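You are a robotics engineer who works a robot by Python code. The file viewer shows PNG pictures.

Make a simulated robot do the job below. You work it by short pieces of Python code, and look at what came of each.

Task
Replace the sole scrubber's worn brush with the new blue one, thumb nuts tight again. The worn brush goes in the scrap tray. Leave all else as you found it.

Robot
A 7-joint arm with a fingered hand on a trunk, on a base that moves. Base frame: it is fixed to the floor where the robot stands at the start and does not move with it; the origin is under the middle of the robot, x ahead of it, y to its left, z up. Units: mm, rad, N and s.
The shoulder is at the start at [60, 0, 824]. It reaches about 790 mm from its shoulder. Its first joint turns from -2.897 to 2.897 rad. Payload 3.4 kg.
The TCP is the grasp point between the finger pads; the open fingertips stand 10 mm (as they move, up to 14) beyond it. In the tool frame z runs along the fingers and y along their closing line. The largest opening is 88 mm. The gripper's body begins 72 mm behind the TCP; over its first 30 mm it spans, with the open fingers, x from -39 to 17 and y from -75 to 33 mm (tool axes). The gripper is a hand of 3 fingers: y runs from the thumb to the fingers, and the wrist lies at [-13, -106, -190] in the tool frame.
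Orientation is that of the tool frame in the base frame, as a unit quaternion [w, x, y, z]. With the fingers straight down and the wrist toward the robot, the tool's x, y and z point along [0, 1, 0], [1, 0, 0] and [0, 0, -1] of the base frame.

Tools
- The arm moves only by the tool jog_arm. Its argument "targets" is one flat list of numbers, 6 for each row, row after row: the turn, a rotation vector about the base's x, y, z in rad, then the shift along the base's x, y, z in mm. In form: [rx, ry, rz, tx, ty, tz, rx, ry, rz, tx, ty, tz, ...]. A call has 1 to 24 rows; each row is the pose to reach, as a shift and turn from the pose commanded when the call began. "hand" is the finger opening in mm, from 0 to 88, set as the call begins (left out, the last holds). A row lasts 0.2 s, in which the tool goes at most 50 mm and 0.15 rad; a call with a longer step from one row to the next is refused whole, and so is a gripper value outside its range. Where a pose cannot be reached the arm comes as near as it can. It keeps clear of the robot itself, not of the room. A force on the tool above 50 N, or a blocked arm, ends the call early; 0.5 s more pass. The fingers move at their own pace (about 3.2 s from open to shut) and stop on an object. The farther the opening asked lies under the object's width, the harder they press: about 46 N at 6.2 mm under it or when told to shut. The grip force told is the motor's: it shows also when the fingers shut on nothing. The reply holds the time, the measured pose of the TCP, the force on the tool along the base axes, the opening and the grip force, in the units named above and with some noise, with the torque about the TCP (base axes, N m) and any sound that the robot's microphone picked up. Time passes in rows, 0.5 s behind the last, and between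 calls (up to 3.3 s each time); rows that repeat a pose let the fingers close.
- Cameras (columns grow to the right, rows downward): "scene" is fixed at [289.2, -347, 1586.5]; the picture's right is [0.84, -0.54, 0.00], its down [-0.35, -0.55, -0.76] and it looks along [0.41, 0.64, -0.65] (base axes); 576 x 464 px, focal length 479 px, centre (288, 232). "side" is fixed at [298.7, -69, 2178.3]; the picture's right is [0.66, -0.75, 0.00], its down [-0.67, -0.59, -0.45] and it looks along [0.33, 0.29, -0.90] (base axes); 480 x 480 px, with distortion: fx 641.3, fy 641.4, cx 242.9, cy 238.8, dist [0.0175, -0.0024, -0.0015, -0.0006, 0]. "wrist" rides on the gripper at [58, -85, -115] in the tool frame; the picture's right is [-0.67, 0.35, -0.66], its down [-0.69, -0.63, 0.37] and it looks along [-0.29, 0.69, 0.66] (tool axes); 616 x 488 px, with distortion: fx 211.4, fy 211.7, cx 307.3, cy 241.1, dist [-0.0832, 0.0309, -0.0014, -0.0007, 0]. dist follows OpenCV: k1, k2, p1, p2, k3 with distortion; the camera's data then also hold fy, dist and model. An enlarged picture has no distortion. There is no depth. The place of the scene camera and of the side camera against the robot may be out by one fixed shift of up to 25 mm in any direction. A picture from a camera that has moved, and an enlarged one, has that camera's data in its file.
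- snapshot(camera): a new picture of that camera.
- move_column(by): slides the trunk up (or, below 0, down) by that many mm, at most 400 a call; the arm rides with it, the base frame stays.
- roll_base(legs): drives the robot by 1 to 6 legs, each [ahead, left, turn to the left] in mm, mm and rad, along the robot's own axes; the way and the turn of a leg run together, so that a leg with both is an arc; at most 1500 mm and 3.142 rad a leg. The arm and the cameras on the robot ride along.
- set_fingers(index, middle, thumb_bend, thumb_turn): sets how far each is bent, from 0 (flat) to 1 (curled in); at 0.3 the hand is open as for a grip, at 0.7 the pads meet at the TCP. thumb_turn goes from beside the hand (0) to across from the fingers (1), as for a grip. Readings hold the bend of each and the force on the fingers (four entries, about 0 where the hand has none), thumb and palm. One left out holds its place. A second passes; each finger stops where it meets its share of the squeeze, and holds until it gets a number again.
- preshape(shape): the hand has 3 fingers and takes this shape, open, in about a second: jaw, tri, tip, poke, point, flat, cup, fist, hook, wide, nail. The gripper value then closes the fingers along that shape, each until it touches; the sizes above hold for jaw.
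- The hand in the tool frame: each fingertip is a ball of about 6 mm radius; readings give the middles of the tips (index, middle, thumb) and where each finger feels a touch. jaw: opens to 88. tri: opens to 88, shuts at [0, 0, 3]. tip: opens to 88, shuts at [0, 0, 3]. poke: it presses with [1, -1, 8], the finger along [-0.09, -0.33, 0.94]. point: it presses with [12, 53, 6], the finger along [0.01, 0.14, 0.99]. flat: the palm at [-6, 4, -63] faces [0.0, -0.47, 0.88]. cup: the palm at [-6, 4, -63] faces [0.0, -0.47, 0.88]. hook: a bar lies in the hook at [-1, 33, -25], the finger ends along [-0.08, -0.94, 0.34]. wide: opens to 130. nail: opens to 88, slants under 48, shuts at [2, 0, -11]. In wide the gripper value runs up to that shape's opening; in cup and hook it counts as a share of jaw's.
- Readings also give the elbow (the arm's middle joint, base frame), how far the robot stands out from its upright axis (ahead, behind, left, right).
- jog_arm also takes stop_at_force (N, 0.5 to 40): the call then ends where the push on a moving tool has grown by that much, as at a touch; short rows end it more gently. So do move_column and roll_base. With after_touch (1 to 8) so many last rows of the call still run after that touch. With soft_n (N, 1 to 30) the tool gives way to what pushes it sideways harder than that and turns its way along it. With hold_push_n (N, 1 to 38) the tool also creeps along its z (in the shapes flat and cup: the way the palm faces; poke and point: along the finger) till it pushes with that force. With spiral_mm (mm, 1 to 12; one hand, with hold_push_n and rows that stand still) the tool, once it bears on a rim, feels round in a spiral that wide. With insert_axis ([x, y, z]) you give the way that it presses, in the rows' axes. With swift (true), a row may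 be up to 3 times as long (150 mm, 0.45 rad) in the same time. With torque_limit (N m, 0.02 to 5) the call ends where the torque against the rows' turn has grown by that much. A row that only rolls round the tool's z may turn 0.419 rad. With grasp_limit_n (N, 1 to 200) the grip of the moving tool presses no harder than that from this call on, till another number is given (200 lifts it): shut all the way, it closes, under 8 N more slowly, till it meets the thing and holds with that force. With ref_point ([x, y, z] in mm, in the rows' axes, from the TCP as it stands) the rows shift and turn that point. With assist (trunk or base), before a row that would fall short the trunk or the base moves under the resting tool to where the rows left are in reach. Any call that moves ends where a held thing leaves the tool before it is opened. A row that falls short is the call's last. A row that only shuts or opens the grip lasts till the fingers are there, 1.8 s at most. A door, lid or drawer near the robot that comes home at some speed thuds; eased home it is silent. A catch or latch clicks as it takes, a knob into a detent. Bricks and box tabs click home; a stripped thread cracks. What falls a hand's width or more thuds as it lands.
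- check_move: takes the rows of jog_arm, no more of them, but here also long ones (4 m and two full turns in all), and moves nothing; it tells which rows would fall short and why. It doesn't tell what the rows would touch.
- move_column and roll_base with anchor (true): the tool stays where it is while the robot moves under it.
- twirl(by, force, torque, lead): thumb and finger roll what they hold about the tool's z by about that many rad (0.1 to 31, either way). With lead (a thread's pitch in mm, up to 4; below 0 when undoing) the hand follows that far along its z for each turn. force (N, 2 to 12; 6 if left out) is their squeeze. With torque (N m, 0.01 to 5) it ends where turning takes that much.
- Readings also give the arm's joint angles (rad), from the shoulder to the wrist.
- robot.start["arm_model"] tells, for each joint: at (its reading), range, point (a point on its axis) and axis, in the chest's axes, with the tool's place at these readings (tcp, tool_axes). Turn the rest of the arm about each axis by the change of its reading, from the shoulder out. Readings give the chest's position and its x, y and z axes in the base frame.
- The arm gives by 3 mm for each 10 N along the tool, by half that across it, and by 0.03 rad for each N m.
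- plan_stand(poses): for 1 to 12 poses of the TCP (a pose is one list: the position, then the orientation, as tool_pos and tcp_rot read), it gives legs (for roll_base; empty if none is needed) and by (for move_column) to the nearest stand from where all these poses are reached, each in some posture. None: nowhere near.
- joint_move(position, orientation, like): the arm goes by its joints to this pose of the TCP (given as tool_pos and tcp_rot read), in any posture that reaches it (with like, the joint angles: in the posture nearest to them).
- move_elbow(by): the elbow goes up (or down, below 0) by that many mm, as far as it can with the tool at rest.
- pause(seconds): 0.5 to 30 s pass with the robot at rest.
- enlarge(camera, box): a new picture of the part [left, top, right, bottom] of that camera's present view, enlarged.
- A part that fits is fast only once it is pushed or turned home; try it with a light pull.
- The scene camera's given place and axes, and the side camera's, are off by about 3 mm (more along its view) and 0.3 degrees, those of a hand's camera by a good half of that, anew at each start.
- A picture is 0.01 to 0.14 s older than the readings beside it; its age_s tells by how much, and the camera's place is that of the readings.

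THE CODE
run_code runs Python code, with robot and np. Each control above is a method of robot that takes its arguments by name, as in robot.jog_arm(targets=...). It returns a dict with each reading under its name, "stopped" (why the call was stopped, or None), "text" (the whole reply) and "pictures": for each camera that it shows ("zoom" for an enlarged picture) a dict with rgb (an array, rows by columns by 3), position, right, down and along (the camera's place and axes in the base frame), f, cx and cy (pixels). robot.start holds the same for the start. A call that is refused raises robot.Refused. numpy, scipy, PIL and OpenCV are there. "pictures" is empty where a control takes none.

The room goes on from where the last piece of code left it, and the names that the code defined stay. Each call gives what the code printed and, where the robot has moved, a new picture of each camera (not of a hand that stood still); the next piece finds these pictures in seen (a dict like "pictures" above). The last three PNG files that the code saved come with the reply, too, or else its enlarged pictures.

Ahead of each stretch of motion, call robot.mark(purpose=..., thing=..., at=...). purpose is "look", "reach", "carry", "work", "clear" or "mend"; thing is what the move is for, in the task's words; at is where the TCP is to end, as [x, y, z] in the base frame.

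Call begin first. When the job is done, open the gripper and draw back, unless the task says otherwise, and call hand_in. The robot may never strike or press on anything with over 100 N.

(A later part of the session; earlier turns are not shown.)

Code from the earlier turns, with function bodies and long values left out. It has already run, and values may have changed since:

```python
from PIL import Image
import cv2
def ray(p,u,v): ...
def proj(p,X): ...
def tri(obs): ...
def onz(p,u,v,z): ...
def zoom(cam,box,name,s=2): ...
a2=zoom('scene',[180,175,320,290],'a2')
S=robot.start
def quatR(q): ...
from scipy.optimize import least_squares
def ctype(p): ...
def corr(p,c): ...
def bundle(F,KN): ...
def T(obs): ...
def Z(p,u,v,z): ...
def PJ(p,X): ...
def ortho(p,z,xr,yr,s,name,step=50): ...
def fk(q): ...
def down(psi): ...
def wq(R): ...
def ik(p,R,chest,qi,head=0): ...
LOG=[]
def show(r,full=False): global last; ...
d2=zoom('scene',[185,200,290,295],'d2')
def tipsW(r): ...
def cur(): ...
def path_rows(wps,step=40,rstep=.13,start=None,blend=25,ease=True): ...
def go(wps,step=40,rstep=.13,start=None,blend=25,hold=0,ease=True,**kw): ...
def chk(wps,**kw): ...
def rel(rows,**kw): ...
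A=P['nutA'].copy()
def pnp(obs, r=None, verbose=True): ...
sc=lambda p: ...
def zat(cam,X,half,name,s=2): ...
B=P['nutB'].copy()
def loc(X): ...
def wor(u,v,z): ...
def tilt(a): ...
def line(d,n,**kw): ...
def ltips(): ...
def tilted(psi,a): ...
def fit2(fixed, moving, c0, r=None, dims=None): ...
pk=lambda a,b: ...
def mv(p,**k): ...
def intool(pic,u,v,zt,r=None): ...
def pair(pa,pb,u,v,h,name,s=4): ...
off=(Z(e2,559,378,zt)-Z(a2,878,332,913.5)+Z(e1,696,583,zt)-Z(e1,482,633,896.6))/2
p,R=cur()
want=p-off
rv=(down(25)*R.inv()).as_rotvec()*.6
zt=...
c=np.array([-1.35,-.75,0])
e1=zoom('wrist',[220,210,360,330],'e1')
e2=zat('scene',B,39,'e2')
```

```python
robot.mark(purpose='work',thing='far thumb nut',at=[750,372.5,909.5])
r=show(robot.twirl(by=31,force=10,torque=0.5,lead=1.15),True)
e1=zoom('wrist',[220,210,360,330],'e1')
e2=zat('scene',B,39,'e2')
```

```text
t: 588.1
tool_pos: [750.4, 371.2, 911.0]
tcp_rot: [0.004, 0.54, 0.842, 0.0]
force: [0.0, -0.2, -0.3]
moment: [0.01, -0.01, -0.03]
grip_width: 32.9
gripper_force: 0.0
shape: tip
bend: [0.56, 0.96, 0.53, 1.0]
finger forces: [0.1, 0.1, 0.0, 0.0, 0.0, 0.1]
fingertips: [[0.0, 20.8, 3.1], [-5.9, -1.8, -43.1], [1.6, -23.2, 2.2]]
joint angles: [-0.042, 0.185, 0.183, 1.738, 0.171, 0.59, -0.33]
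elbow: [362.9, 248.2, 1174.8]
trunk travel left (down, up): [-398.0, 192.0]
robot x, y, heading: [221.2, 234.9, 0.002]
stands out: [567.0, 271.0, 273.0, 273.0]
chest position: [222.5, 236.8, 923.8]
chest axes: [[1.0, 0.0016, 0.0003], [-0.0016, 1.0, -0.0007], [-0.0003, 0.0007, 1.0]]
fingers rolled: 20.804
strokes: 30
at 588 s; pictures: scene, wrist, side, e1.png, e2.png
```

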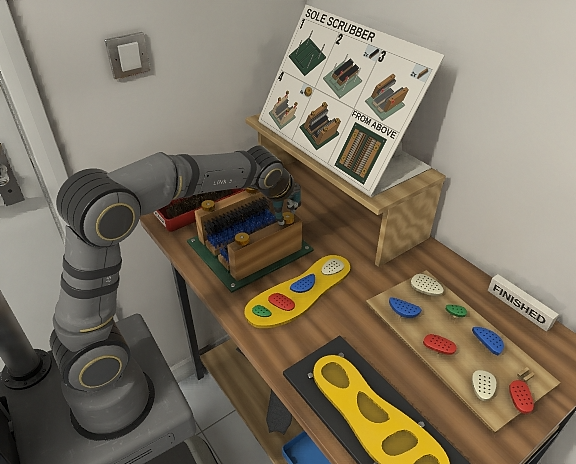

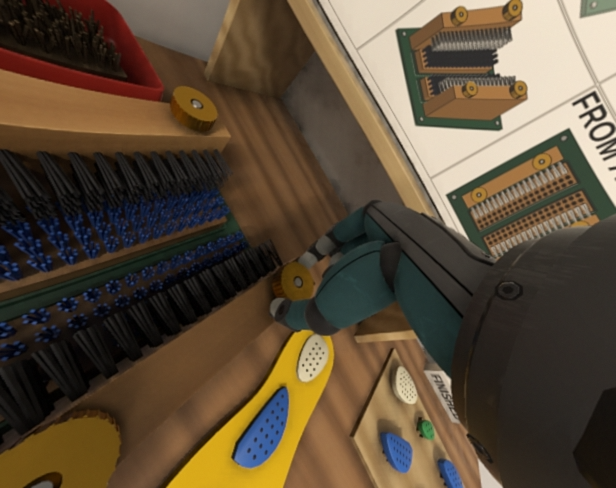

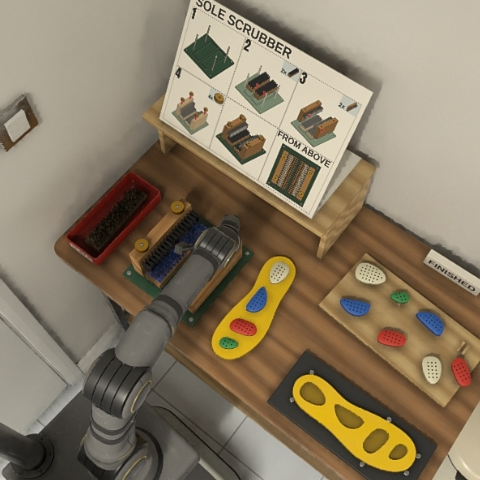

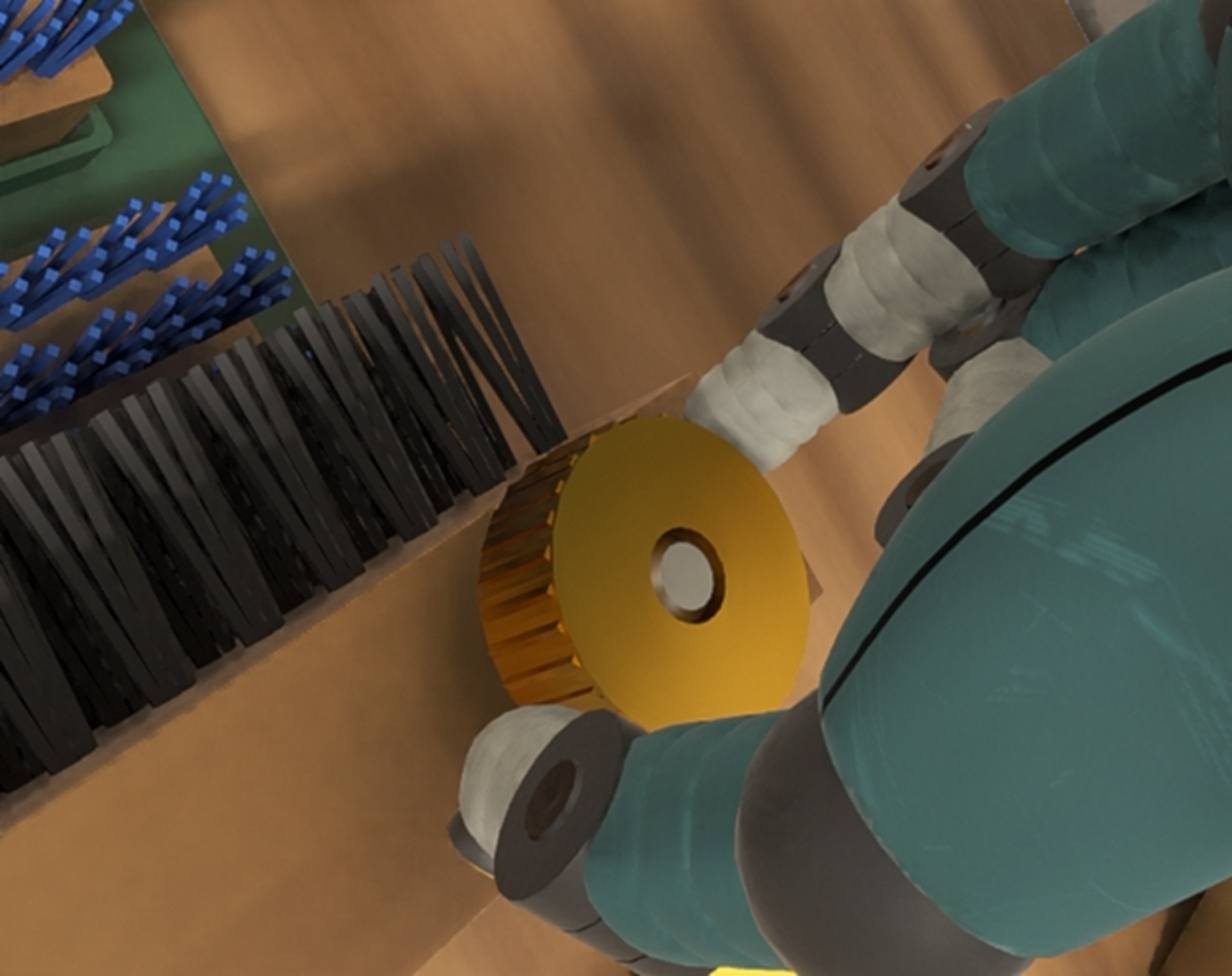

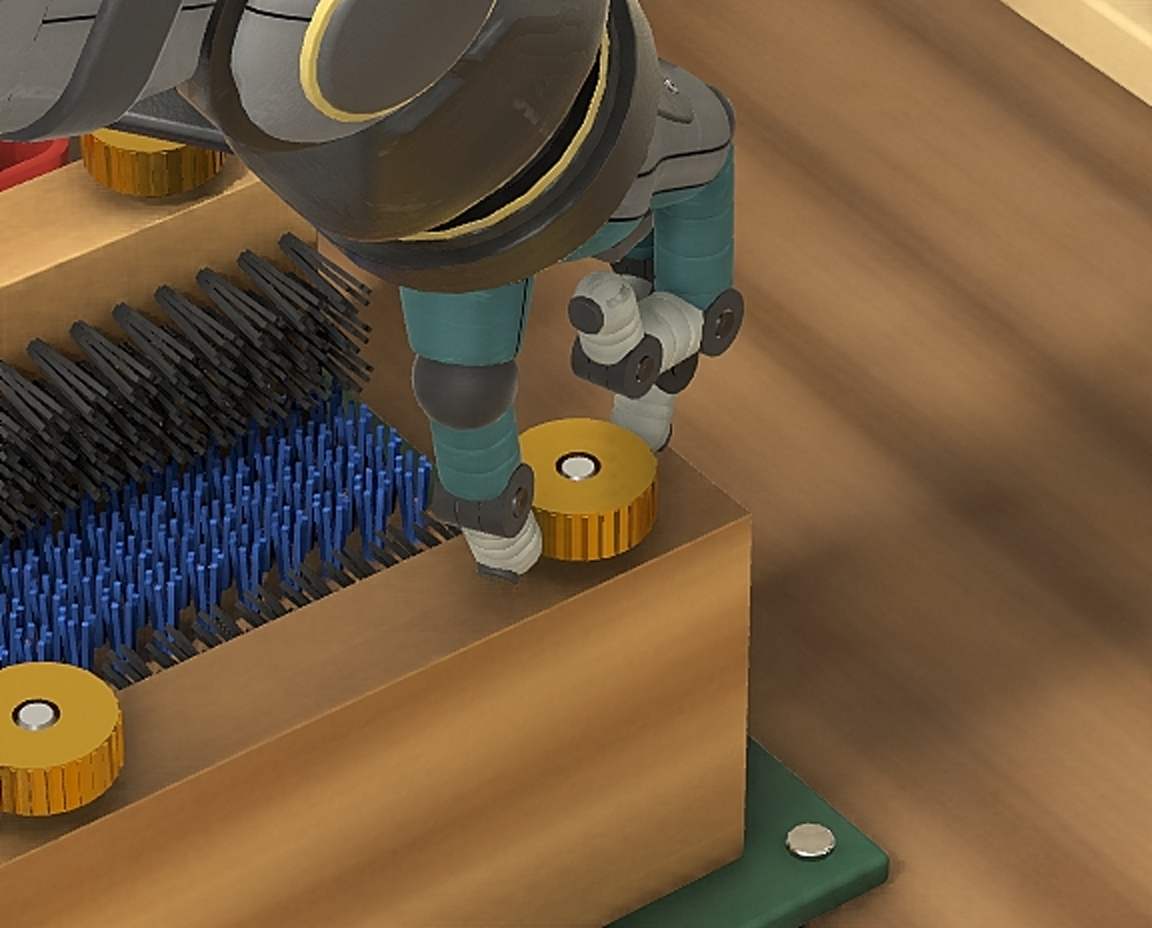

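```python
r=rel([[0,0,-.8]],hand=0,grasp_limit_n=22)
e0=zoom('wrist',[220,210,360,330],'e0')
rows=[[0,0,-.09*i,0,0,-.018*i] for i in range(1,23)]
print(robot.check_move(targets=np.ravel(rows).tolist())['text'])
r=rel(rows,torque_limit=.45)
e1=zoom('wrist',[220,210,360,330],'e1')
e2=zat('scene',B,39,'e2')
```

```text
t 589.5 pos [751.4, 373.6, 911.4] psi 24.7 z [ 0.007 -0.004 -1.   ] F [0.3, -1.3, 0.4] M [0.03, -0.05, -0.03] w 22.5 gf 22.6 stop None
   tips [[1.5, 17.0, 3.8], [-6.6, -3.4, -46.4], [-1.4, -16.6, 2.3]] ff [20.1, 0.1, 0.1, 0.0, 20.2, 0.0] {'touch': [[2.6, 12.9, 3.2], None, [-0.9, -15.3, 2.1]], "joints allow a turn about the tool's z of": [2.269, -1.745]}
every row is in reach
fingertips at the last pose, as now bent (base frame): [[753.0, 356.0, 906.0], [744.0, 375.0, 955.0], [750.0, 390.0, 907.0]]
t 594.5 pos [750.9, 370.7, 910.8] psi -88.6 z [-0.002 -0.008 -1.   ] F [-2.9, -2.8, 1.0] M [-0.03, -0.01, 0.06] w 22.0 gf 22.1 stop None
   tips [[1.3, 16.3, 3.0], [-7.1, -2.0, -49.5], [2.3, -18.1, 1.4]] ff [21.4, 0.1, 0.1, 0.1, 18.8, 0.0] {'touch': [[2.5, 14.5, 2.9], None, [2.0, -13.4, 1.5]], "joints allow a turn about the tool's z of": [0.175, -3.665]}
at 595 s; pictures: scene, wrist, side, e0.png, e1.png, e2.png
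```

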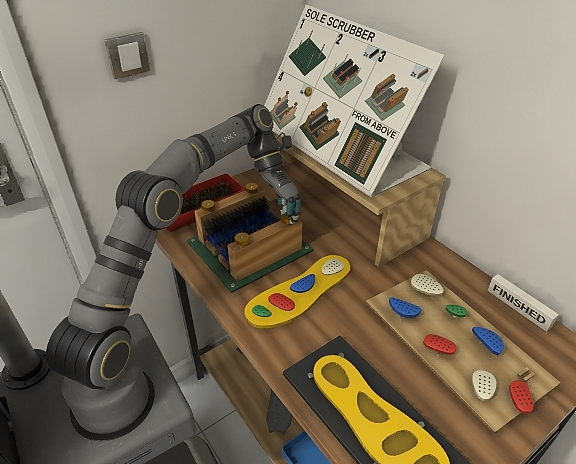

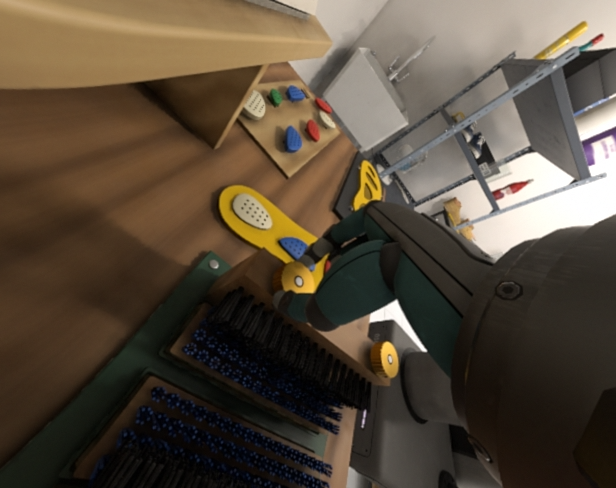

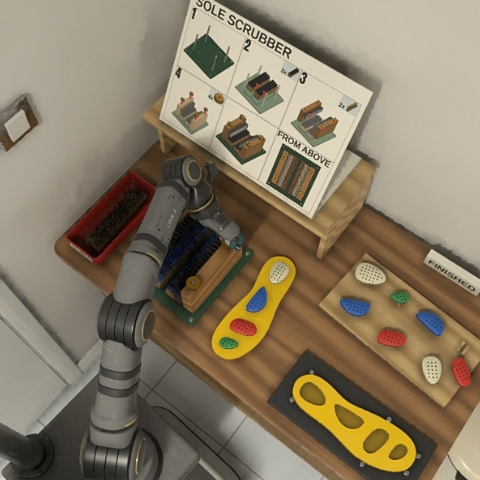

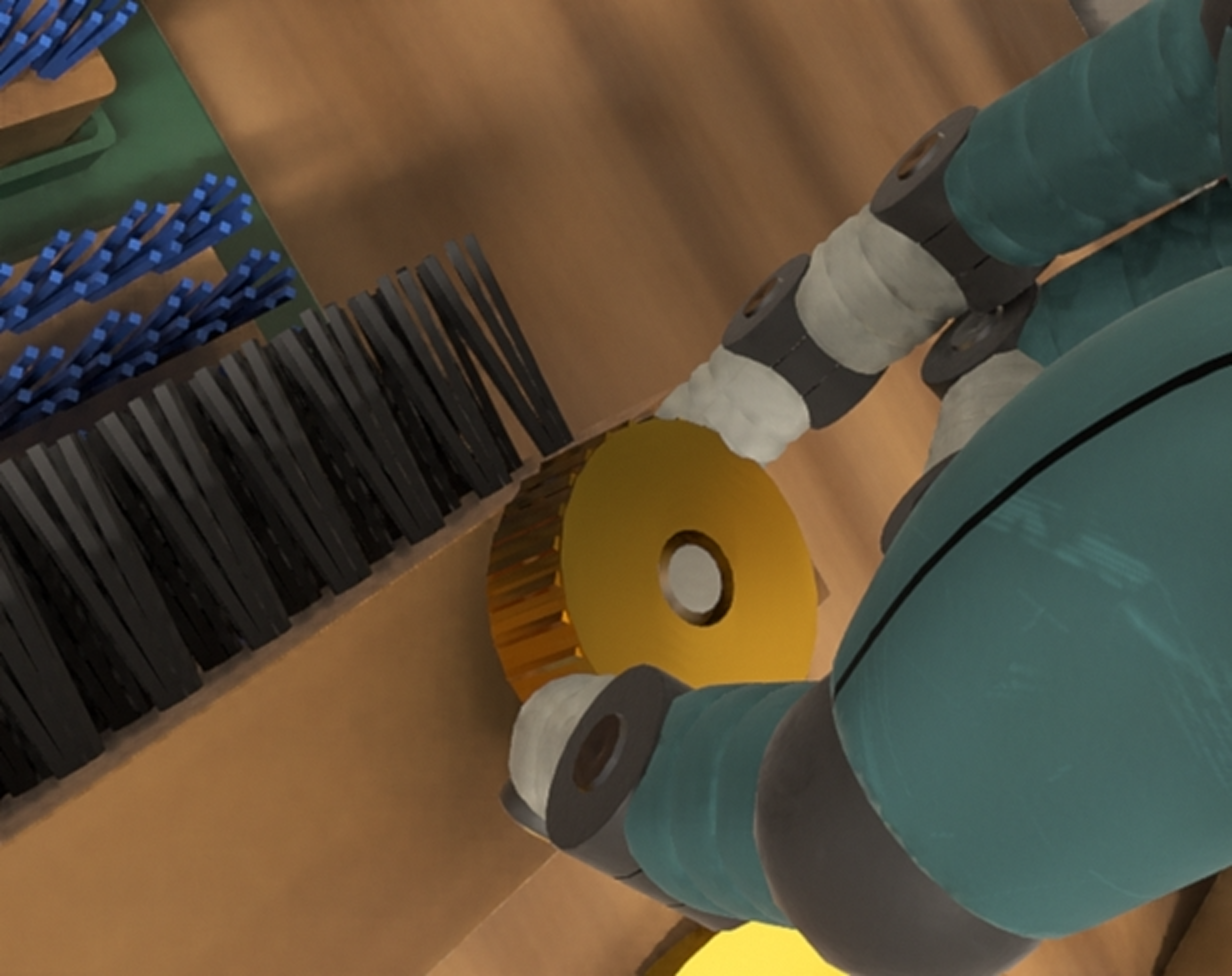

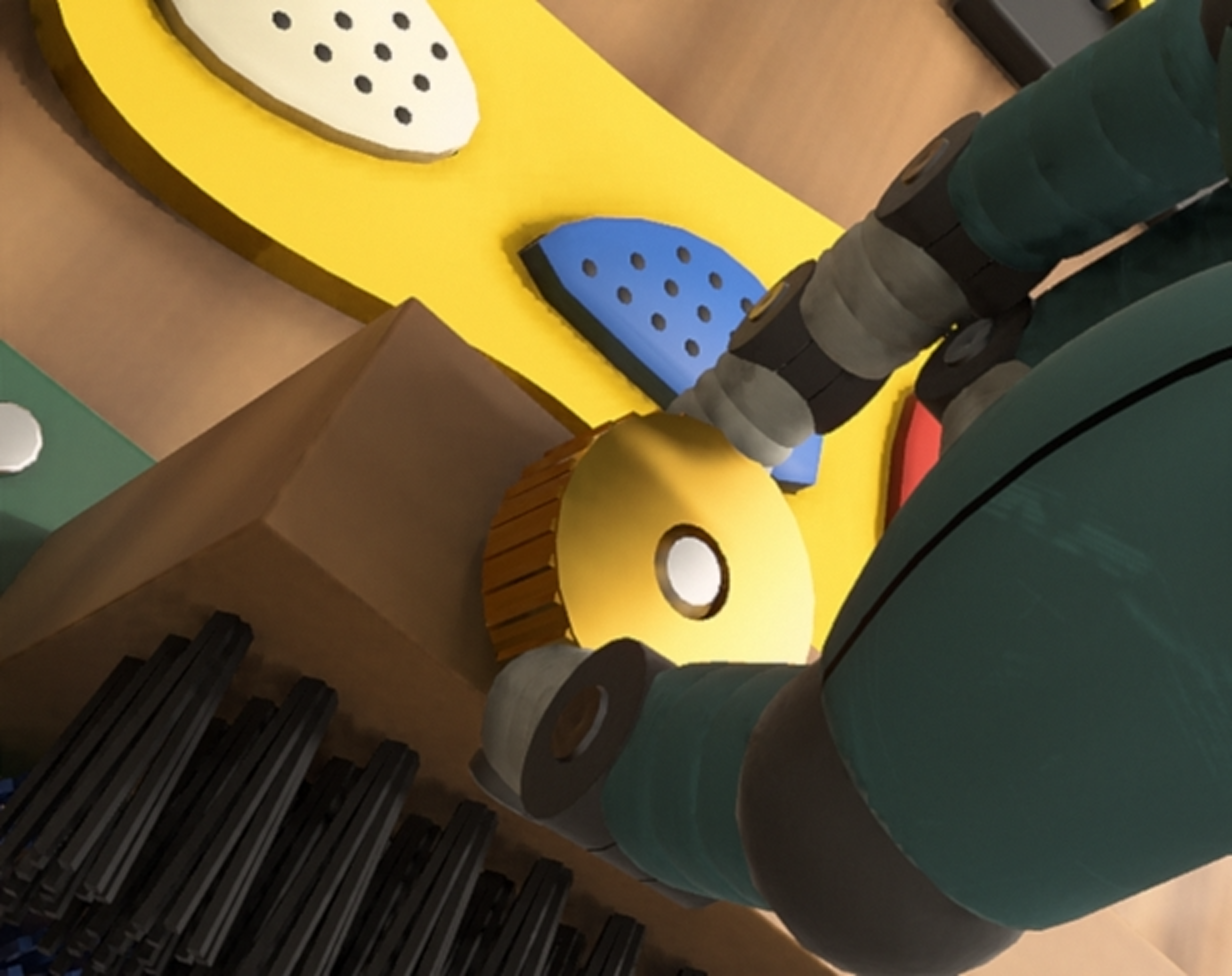

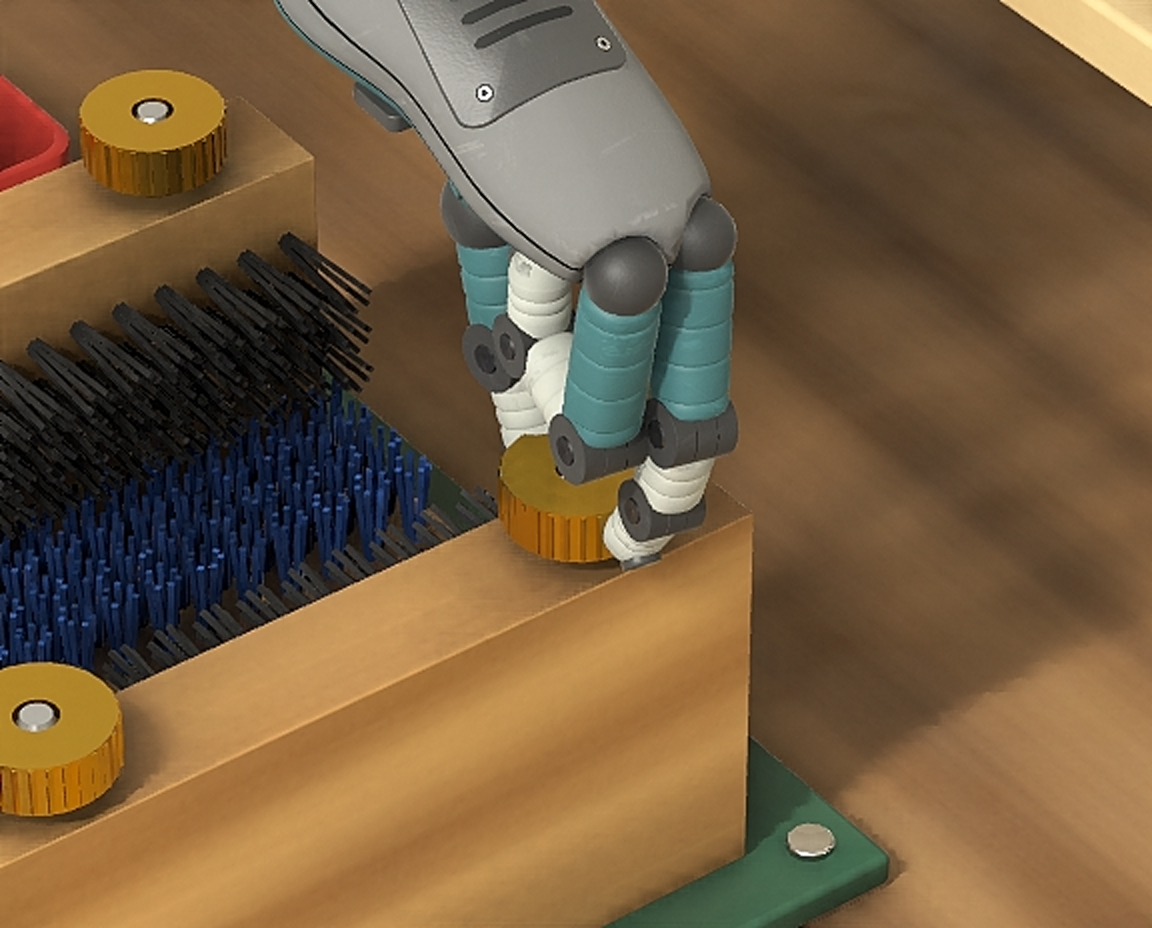

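```python
r=rel([[0,0,0]],hand=40)
p,R=cur()
rows=path_rows([([750.3,372.4,910.2],40)],rstep=.28)
r=show(robot.jog_arm(targets=rows.ravel().tolist())) if False else None
ks=np.array([.05,.16,.30,.44,.58,.72,.85,.95,1])
r=rel([[0,0,np.radians(128.6)*k,0,0,0] for k in ks])
e0=zoom('wrist',[220,210,360,330],'e0')
```

```text
t 596.9 pos [750.5, 370.3, 910.9] psi -88.6 z [-0.002 -0.01  -1.   ] F [0.2, -0.2, -0.4] M [0.03, 0.01, -0.01] w 40.7 gf 0.0 stop None
   tips [[0.2, 25.4, 2.7], [-7.1, -3.3, -40.0], [0.3, -27.5, 2.4]] ff [0.1, 0.0, 0.0, 0.0, 0.0, 0.1] {'mean force': [-0.48, -0.18, 0.39], "joints allow a turn about the tool's z of": [0.175, -3.665]}
t 599.5 pos [751.7, 373.0, 908.2] psi 39.9 z [ 0.006 -0.005 -1.   ] F [0.2, 0.0, 0.3] M [0.03, 0.03, 0.0] w 40.7 gf 0.1 stop None
   tips [[0.2, 25.4, 2.7], [-7.1, -3.3, -40.0], [0.3, -27.5, 2.4]] ff [0.0, 0.1, 0.0, 0.0, 0.1, 0.0] {"joints allow a turn about the tool's z of": [2.443, -1.571]}
at 599 s; pictures: scene, wrist, side, e0.png
```

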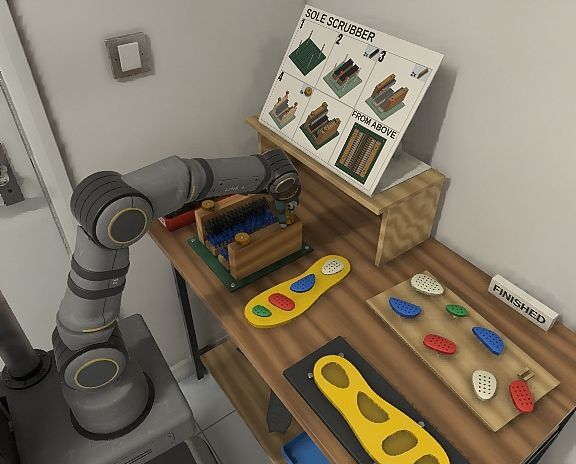

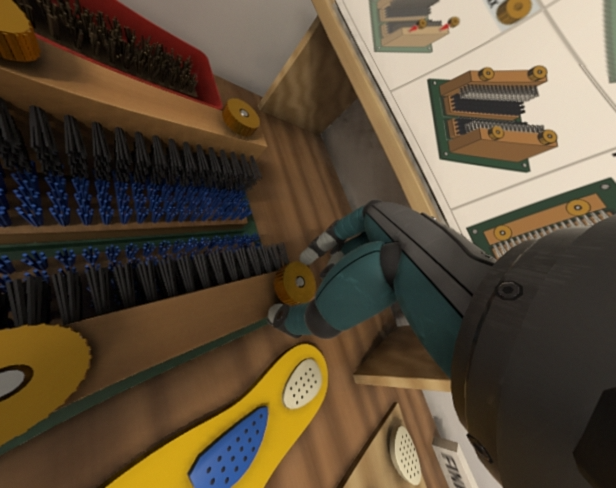

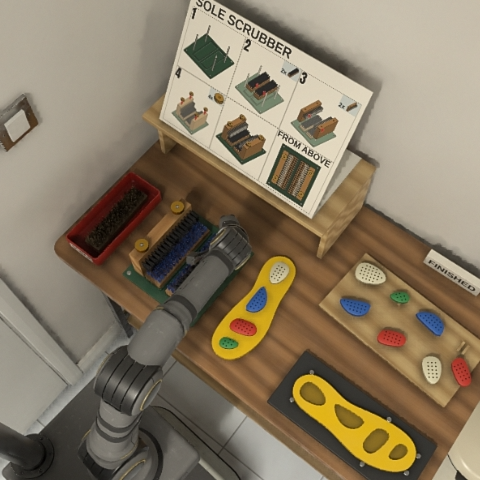

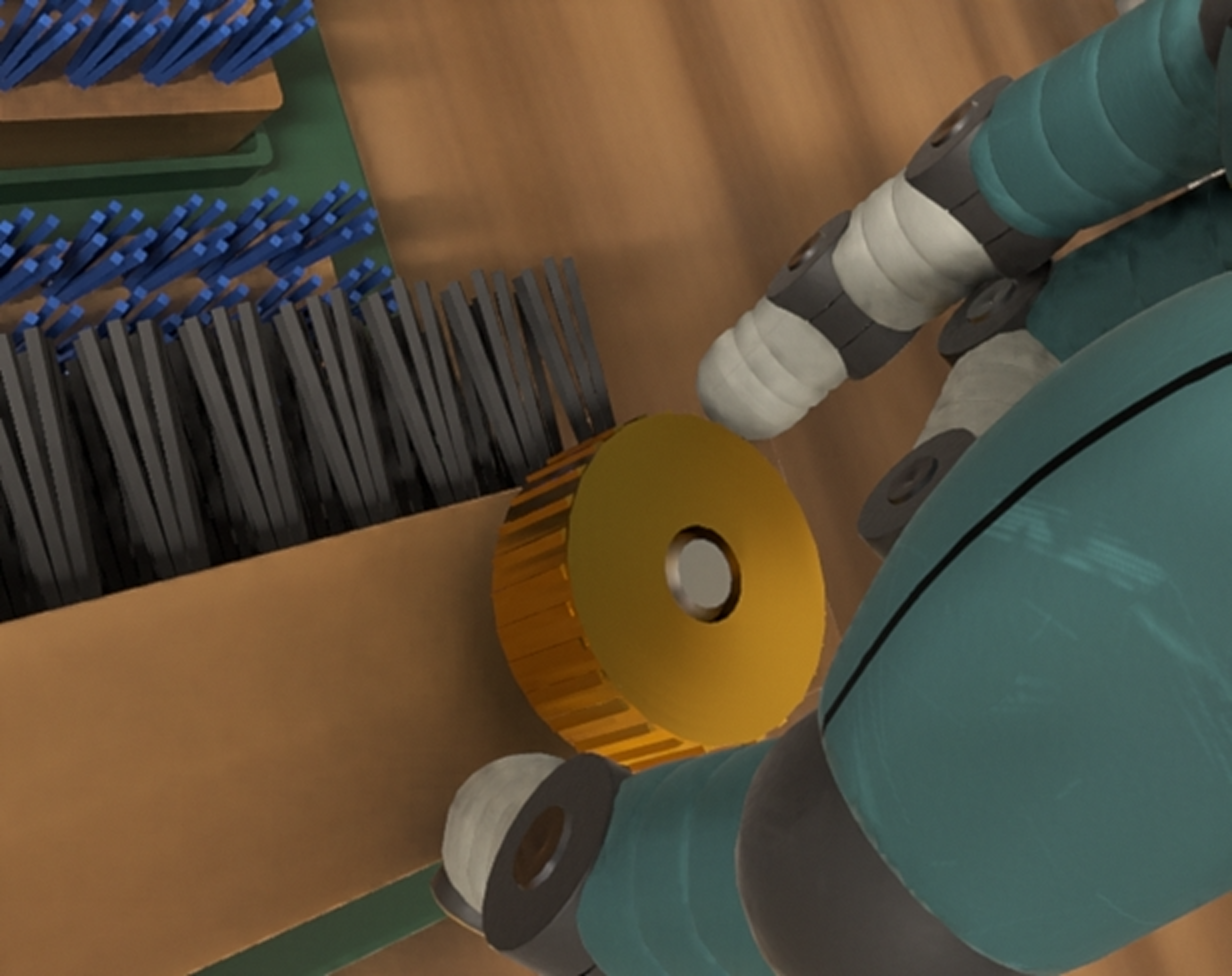

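```python
r=rel([[0,0,.5]],hand=0,grasp_limit_n=22)
e0=zoom('wrist',[220,210,360,330],'e0')
rows=[[0,0,-.085*i,0,0,-.015*i] for i in range(1,25)]
r=rel(rows,torque_limit=.45);print(r['text'])
e1=zoom('wrist',[220,210,360,330],'e1')
e2=zat('scene',B,39,'e2')
```

```text
t 601.4 pos [751.8, 372.1, 909.1] psi 39.9 z [ 0.007 -0.003 -1.   ] F [0.9, -1.1, 0.2] M [0.06, -0.03, -0.05] w 20.2 gf 22.3 stop None
   tips [[1.0, 16.2, 2.4], [-7.2, -2.9, -45.5], [0.5, -17.4, 1.5]] ff [20.5, 0.0, 0.0, 0.0, 20.4, 0.0] {'touch': [[1.3, 13.2, 3.0], None, [0.0, -14.9, 2.2]], "joints allow a turn about the tool's z of": [2.443, -1.571]}
t 606.2 pos [752.3, 372.1, 908.8] psi -23.5 z [ 0.004 -0.002 -1.   ] F [-0.9, -1.3, 0.3] M [0.01, -0.03, 0.37] w 20.3 gf 22.2 stop stopped in row 14: the torque grew by the amount asked; the commanded pose is now the measured one
   tips [[3.2, 15.1, 3.1], [-6.9, -2.4, -49.2], [-3.0, -20.0, 1.8]] ff [24.7, 0.1, 0.0, 0.1, 26.2, 0.0] {'touch': [[1.6, 13.1, 3.7], None, [-1.7, -16.2, 2.1]], "joints allow a turn about the tool's z of": [1.396, -2.618], 'stopped in row 14': 'the torque grew by the amount asked; the commanded pose is now the measured one'}
t: 606.2
tool_pos: [752.3, 372.1, 908.8]
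tcp_rot: [0.002, 0.836, 0.548, 0.001]
force: [-0.9, -1.3, 0.3]
moment: [0.01, -0.03, 0.37]
grip_width: 20.3
gripper_force: 22.2
shape: tip
bend: [0.62, 1.0, 0.6, 1.0]
finger forces: [24.7, 0.1, 0.0, 0.1, 26.2, 0.0]
fingertips: [[3.2, 15.1, 3.1], [-6.9, -2.4, -49.2], [-3.0, -20.0, 1.8]]
touch: [[1.6, 13.1, 3.7], -, [-1.7, -16.2, 2.1]]
joint angles: [-0.476, 0.25, -0.061, 1.655, -0.606, 0.864, 1.143]
elbow: [369.0, 278.0, 1168.5]
joints allow a turn about the tool's z of: [1.396, -2.618]
trunk travel left (down, up): [-397.0, 193.0]
robot x, y, heading: [221.2, 234.9, 0.002]
stands out: [568.0, 271.0, 273.0, 273.0]
chest position: [222.2, 236.8, 923.8]
chest axes: [[1.0, 0.0016, 0.0005], [-0.0016, 1.0, -0.0006], [-0.0005, 0.0006, 1.0]]
stopped in row 14: the torque grew by the amount asked; the commanded pose is now the measured one
at 606 s; pictures: scene, wrist, side, e0.png, e1.png, e2.png
```

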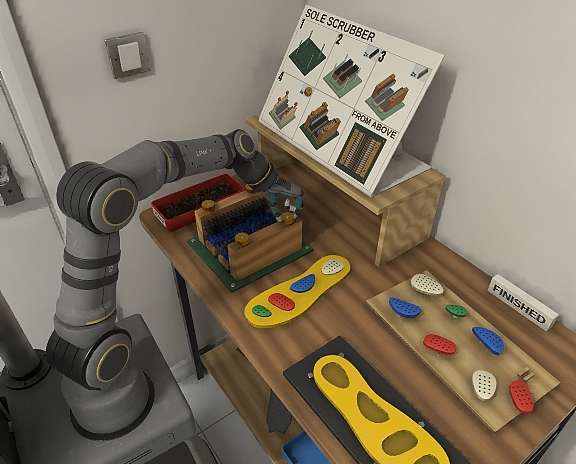

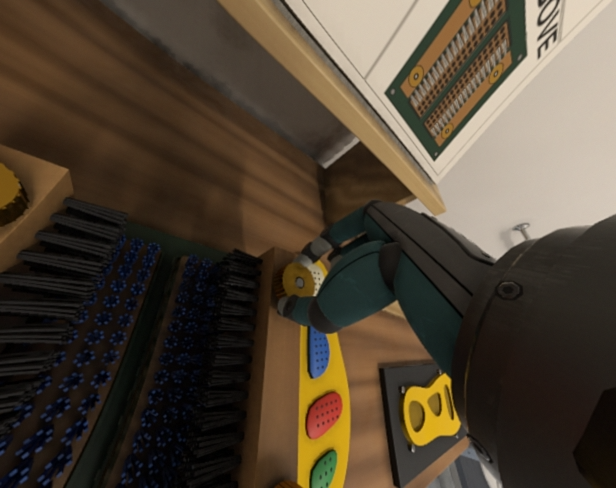

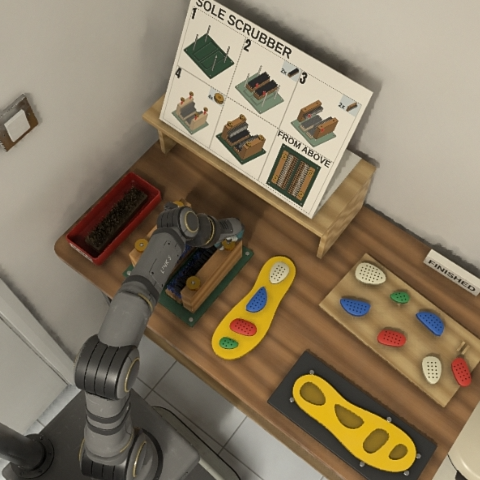

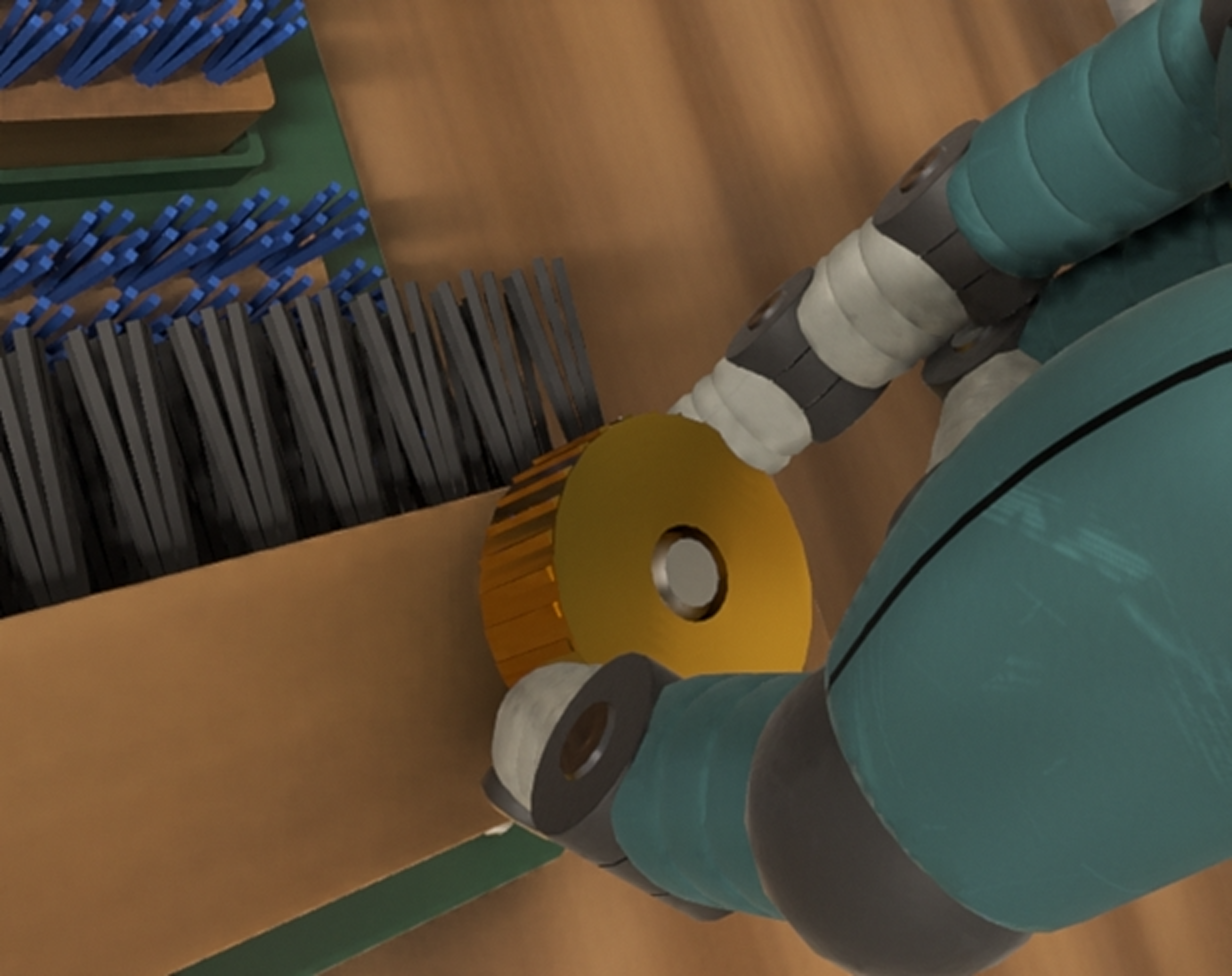

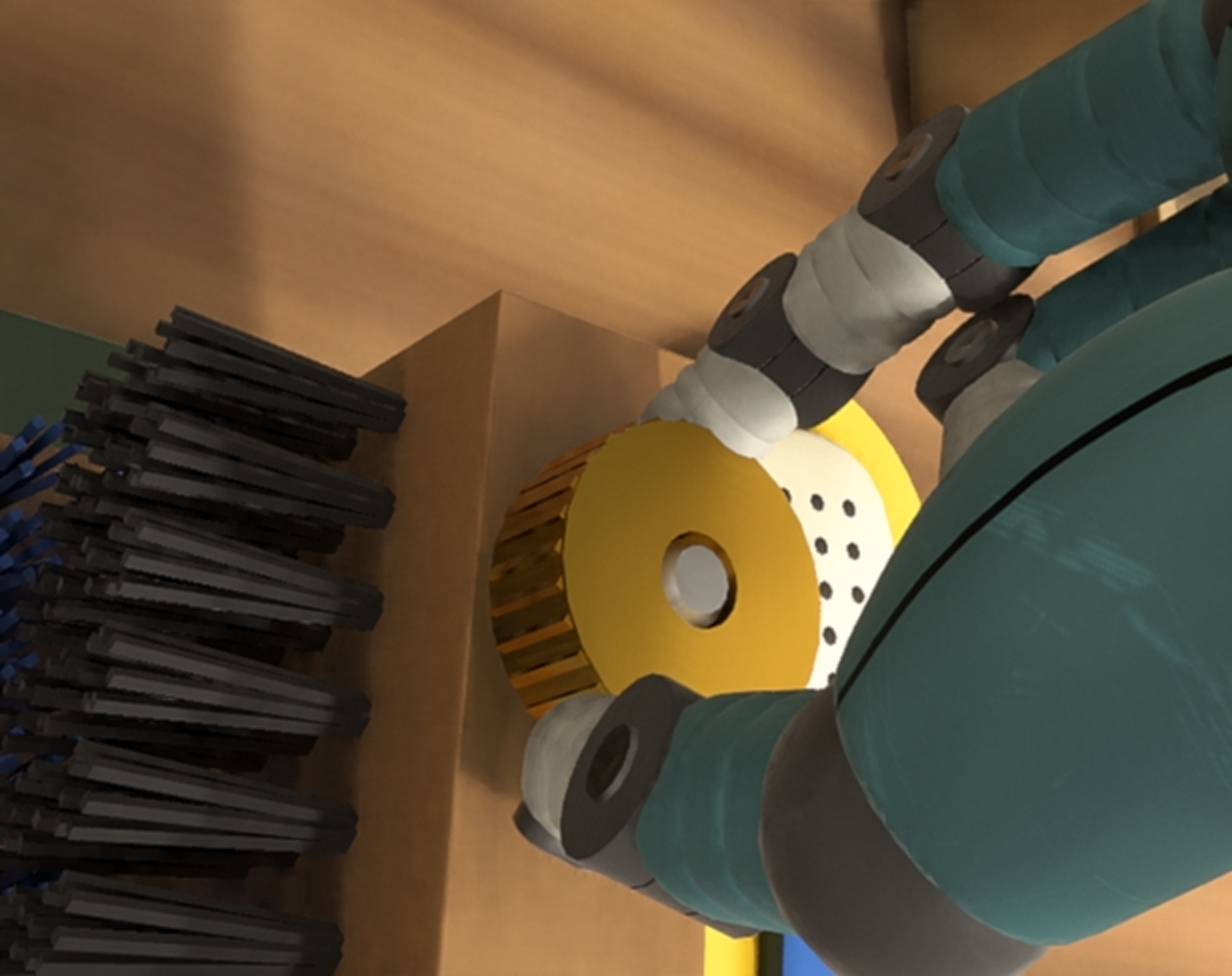

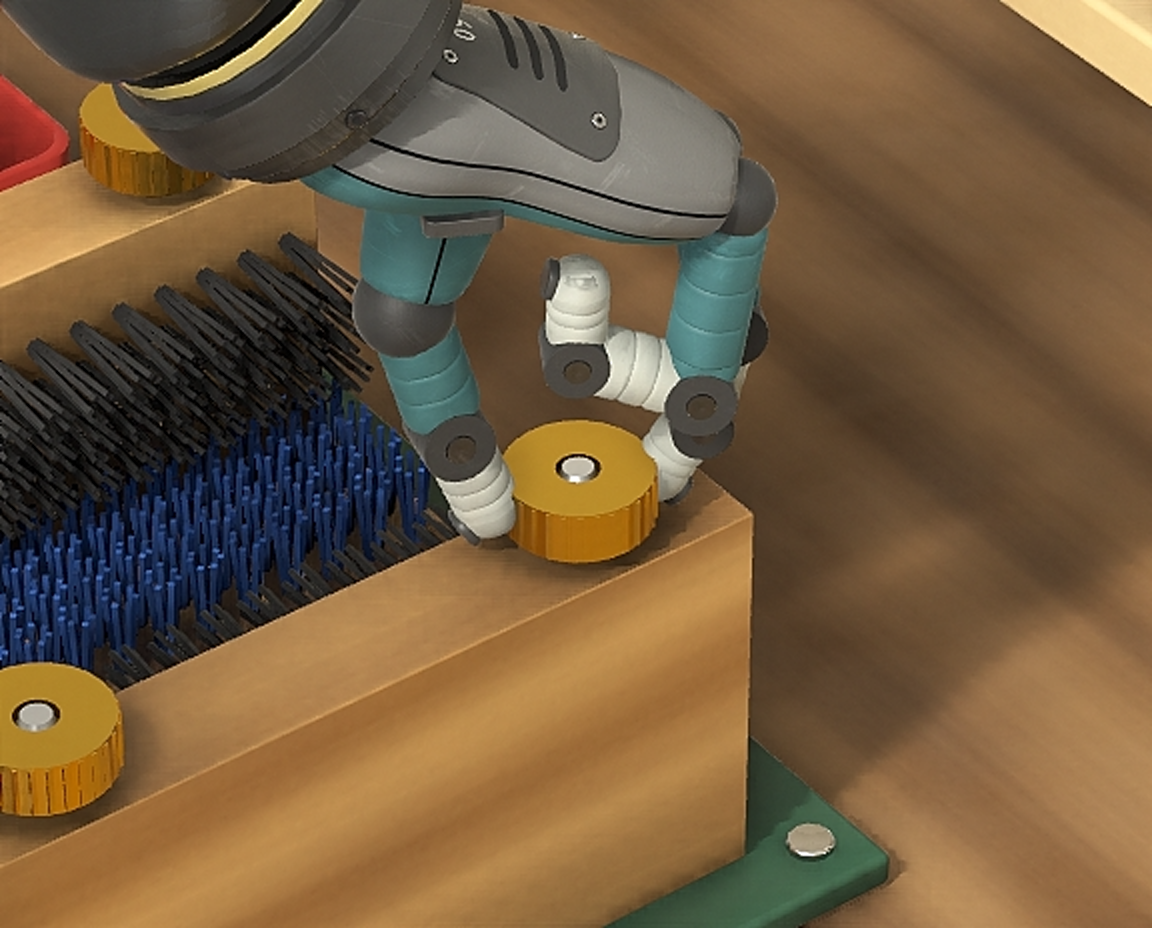

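```python
ks=[zoom('scene',[185,200,290,295],'k2') for i in range(3)]
ka=[zoom('scene',[180,175,320,290],'k3') for i in range(3)]
def shift(pa,pb,u,v,h,w=None,mask=None):
    w=w or h
    ga=cv2.cvtColor(np.ascontiguousarray(pa['rgb']),cv2.COLOR_RGB2GRAY).astype('f4');gb=cv2.cvtColor(np.ascontiguousarray(pb['rgb']),cv2.COLOR_RGB2GRAY).astype('f4')
    ga=cv2.GaussianBlur(ga,(0,0),1.2);gb=cv2.GaussianBlur(gb,(0,0),1.2)
    from scipy.ndimage import map_coordinates
    vv,uu=np.mgrid[v-h:v+h+1,u-w:u+w+1];a=ga[vv,uu].ravel()
    def res(x):
        b=map_coordinates(gb[v-h-10:v+h+11,u-w-10:u+w+11],[vv-(v-h-10)+x[0],uu-(u-w-10)],order=3).ravel();return x[1]*b+x[2]-a
    return round(least_squares(res,[0.05,1,0],diff_step=1e-2).x[0],2)
for nm,ref,new,pts in (('d2',d2,ks,{'A far edge':(619,319,7,18),'C far edge':(290,20,1,1),'B far edge':(1064,120,7,18),'screw':(532,829,20,24),'A near hole':(619,350,4,10),'B hole':(1064,147,4,10)}),('a2',a2,ka,{'A far edge':(511,464,6,15),'B far edge':(879,300,6,15),'C far edge':(238,202,6,15),'D far edge':(590,63,6,15),'screw':(1036,586,16,20)})):
    for k,(u,v,h,w) in pts.items():
        if h>1: print(nm,k,[shift(ref,q,u,v,h,w) for q in new])
print('px per mm down',PJ(d2,A-[0,0,1])-PJ(d2,A),PJ(a2,A-[0,0,1])-PJ(a2,A))
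pair(d2,ks[0],619,375,80,'cmpA',3);pair(d2,ks[0],1064,175,80,'cmpB',3)
```

```text
d2 A far edge [np.float64(0.89), np.float64(0.88), np.float64(0.88)]
d2 B far edge [np.float64(0.6), np.float64(0.6), np.float64(0.6)]
d2 screw [np.float64(0.04), np.float64(0.04), np.float64(0.04)]
d2 A near hole [np.float64(0.26), np.float64(0.27), np.float64(0.26)]
d2 B hole [np.float64(0.3), np.float64(0.3), np.float64(0.3)]
a2 A far edge [np.float64(0.8), np.float64(0.8), np.float64(0.81)]
a2 B far edge [np.float64(0.71), np.float64(0.7), np.float64(0.7)]
a2 C far edge [np.float64(-0.15), np.float64(-0.15), np.float64(-0.15)]
a2 D far edge [np.float64(-11.0), np.float64(-10.0), np.float64(-10.0)]
a2 screw [np.float64(0.02), np.float64(0.01), np.float64(0.01)]
px per mm down [0.28 3.5 ] [0.232 2.891]
at 606 s; pictures: k3.png, cmpA.png, cmpB.png
```

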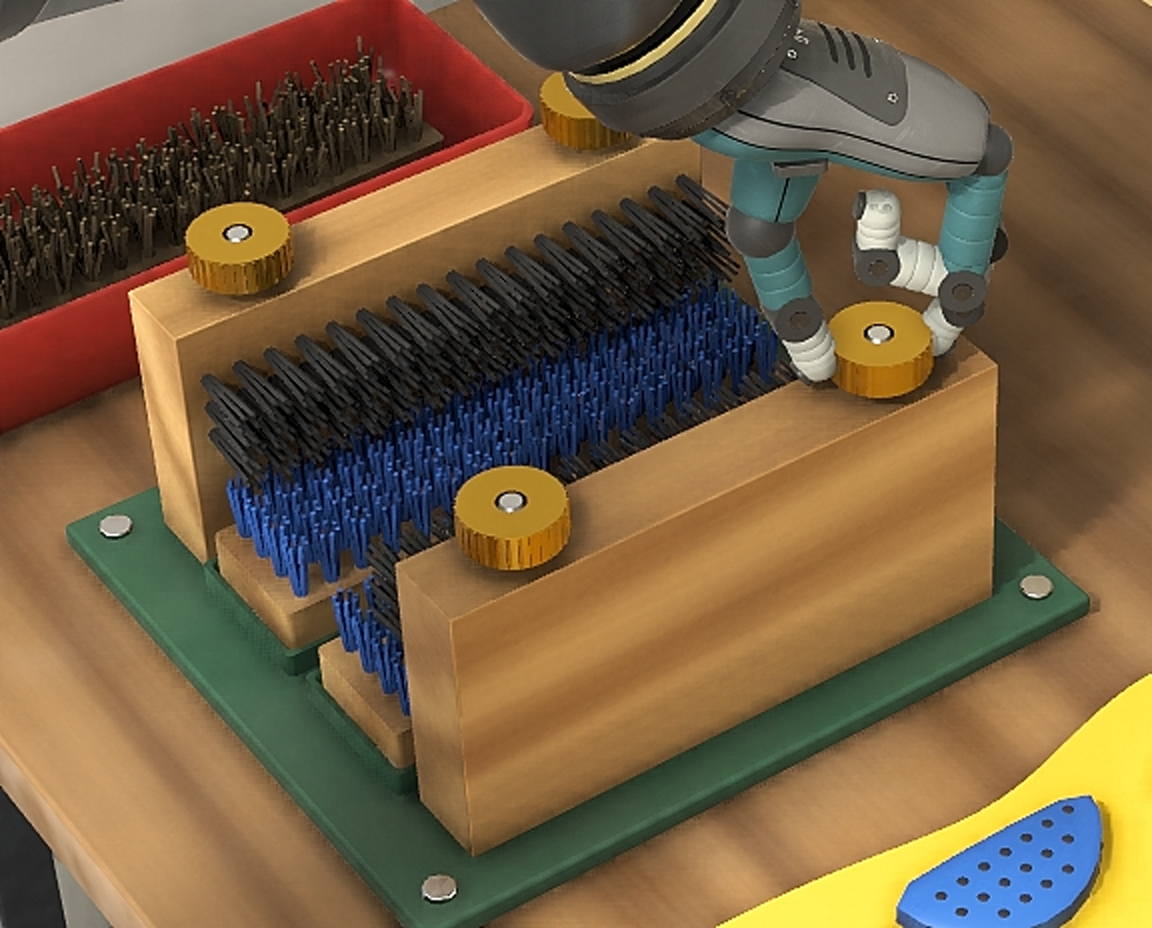

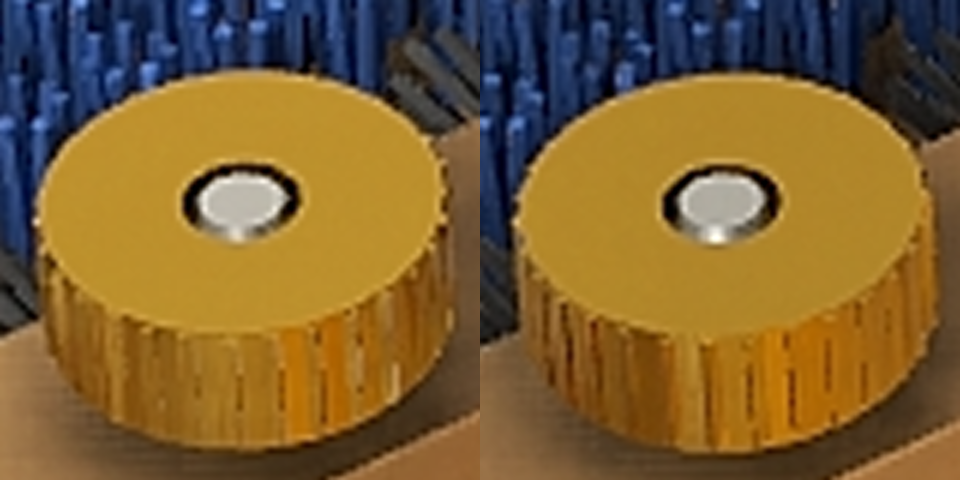

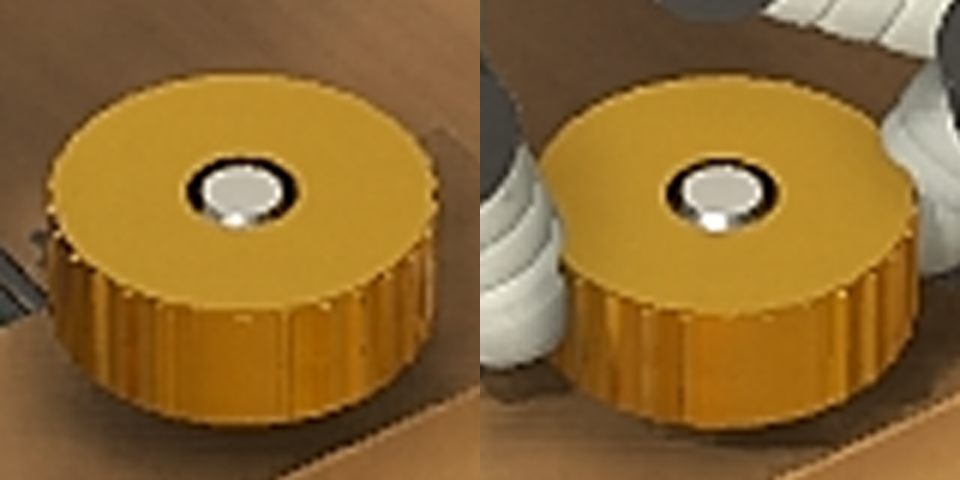

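```python
robot.mark(purpose='clear',thing='far thumb nut',at=[620,270,1120])
rel([[0,0,0]],hand=46)
p,R=cur()
wps=[([p[0],p[1],1000],None),([620,270,1120],0)]
chk(wps,step=30,blend=45)
go(wps,step=30,blend=45,hand=88)
k1=zoom('side',[50,160,280,390],'k1')
k2=zoom('scene',[145,160,325,305],'k2')
now=robot.snapshot(camera='scene')['pictures']['scene'];now2=robot.snapshot(camera='side')['pictures']['side']
Image.fromarray(np.hstack([S['pictures']['scene']['rgb'],now['rgb']])).save('cmp.png')
print([ (l['t'],l['text']) for l in LOG if any(w in l['text'].lower() for w in ('sound','thud','crack','click','heard'))])
```

```text
t 608.0 pos [751.6, 372.6, 908.1] psi -24.1 z [ 0.001 -0.002 -1.   ] F [-0.4, 0.2, 0.1] M [0.01, -0.01, 0.04] w 46.3 gf 0.0 stop None
   tips [[0.8, 29.9, 4.0], [-7.7, -2.8, -40.0], [-0.5, -29.7, 3.2]] ff [0.0, 0.1, 0.0, 0.0, 0.0, 0.0] {'mean force': [-0.04, -0.14, 0.17], "joints allow a turn about the tool's z of": [1.396, -2.618]}
12 every row is in reach
fingertips at the last pose, as now bent (base frame): [[649.0, 270.0, 1117.0], [617.0, 263.0, 1161.0], [591.0, 270.0, 1118.0]]
t 611.1 pos [618.3, 268.5, 1123.5] psi 0.2 z [ 0.004  0.001 -1.   ] F [0.0, -0.8, -1.1] M [0.03, -0.04, -0.04] w 78.3 gf 0.0 stop None
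   tips [[0.0, 46.2, 2.7], [-7.0, -2.6, -39.2], [0.2, -50.3, 0.5]] ff [0.0, 0.0, 0.0, 0.0, 0.1, 0.0] {"joints allow a turn about the tool's z of": [1.396, -1.396]}
[]
at 612 s; pictures: scene, wrist, side, k1.png, k2.png, cmp.png
```

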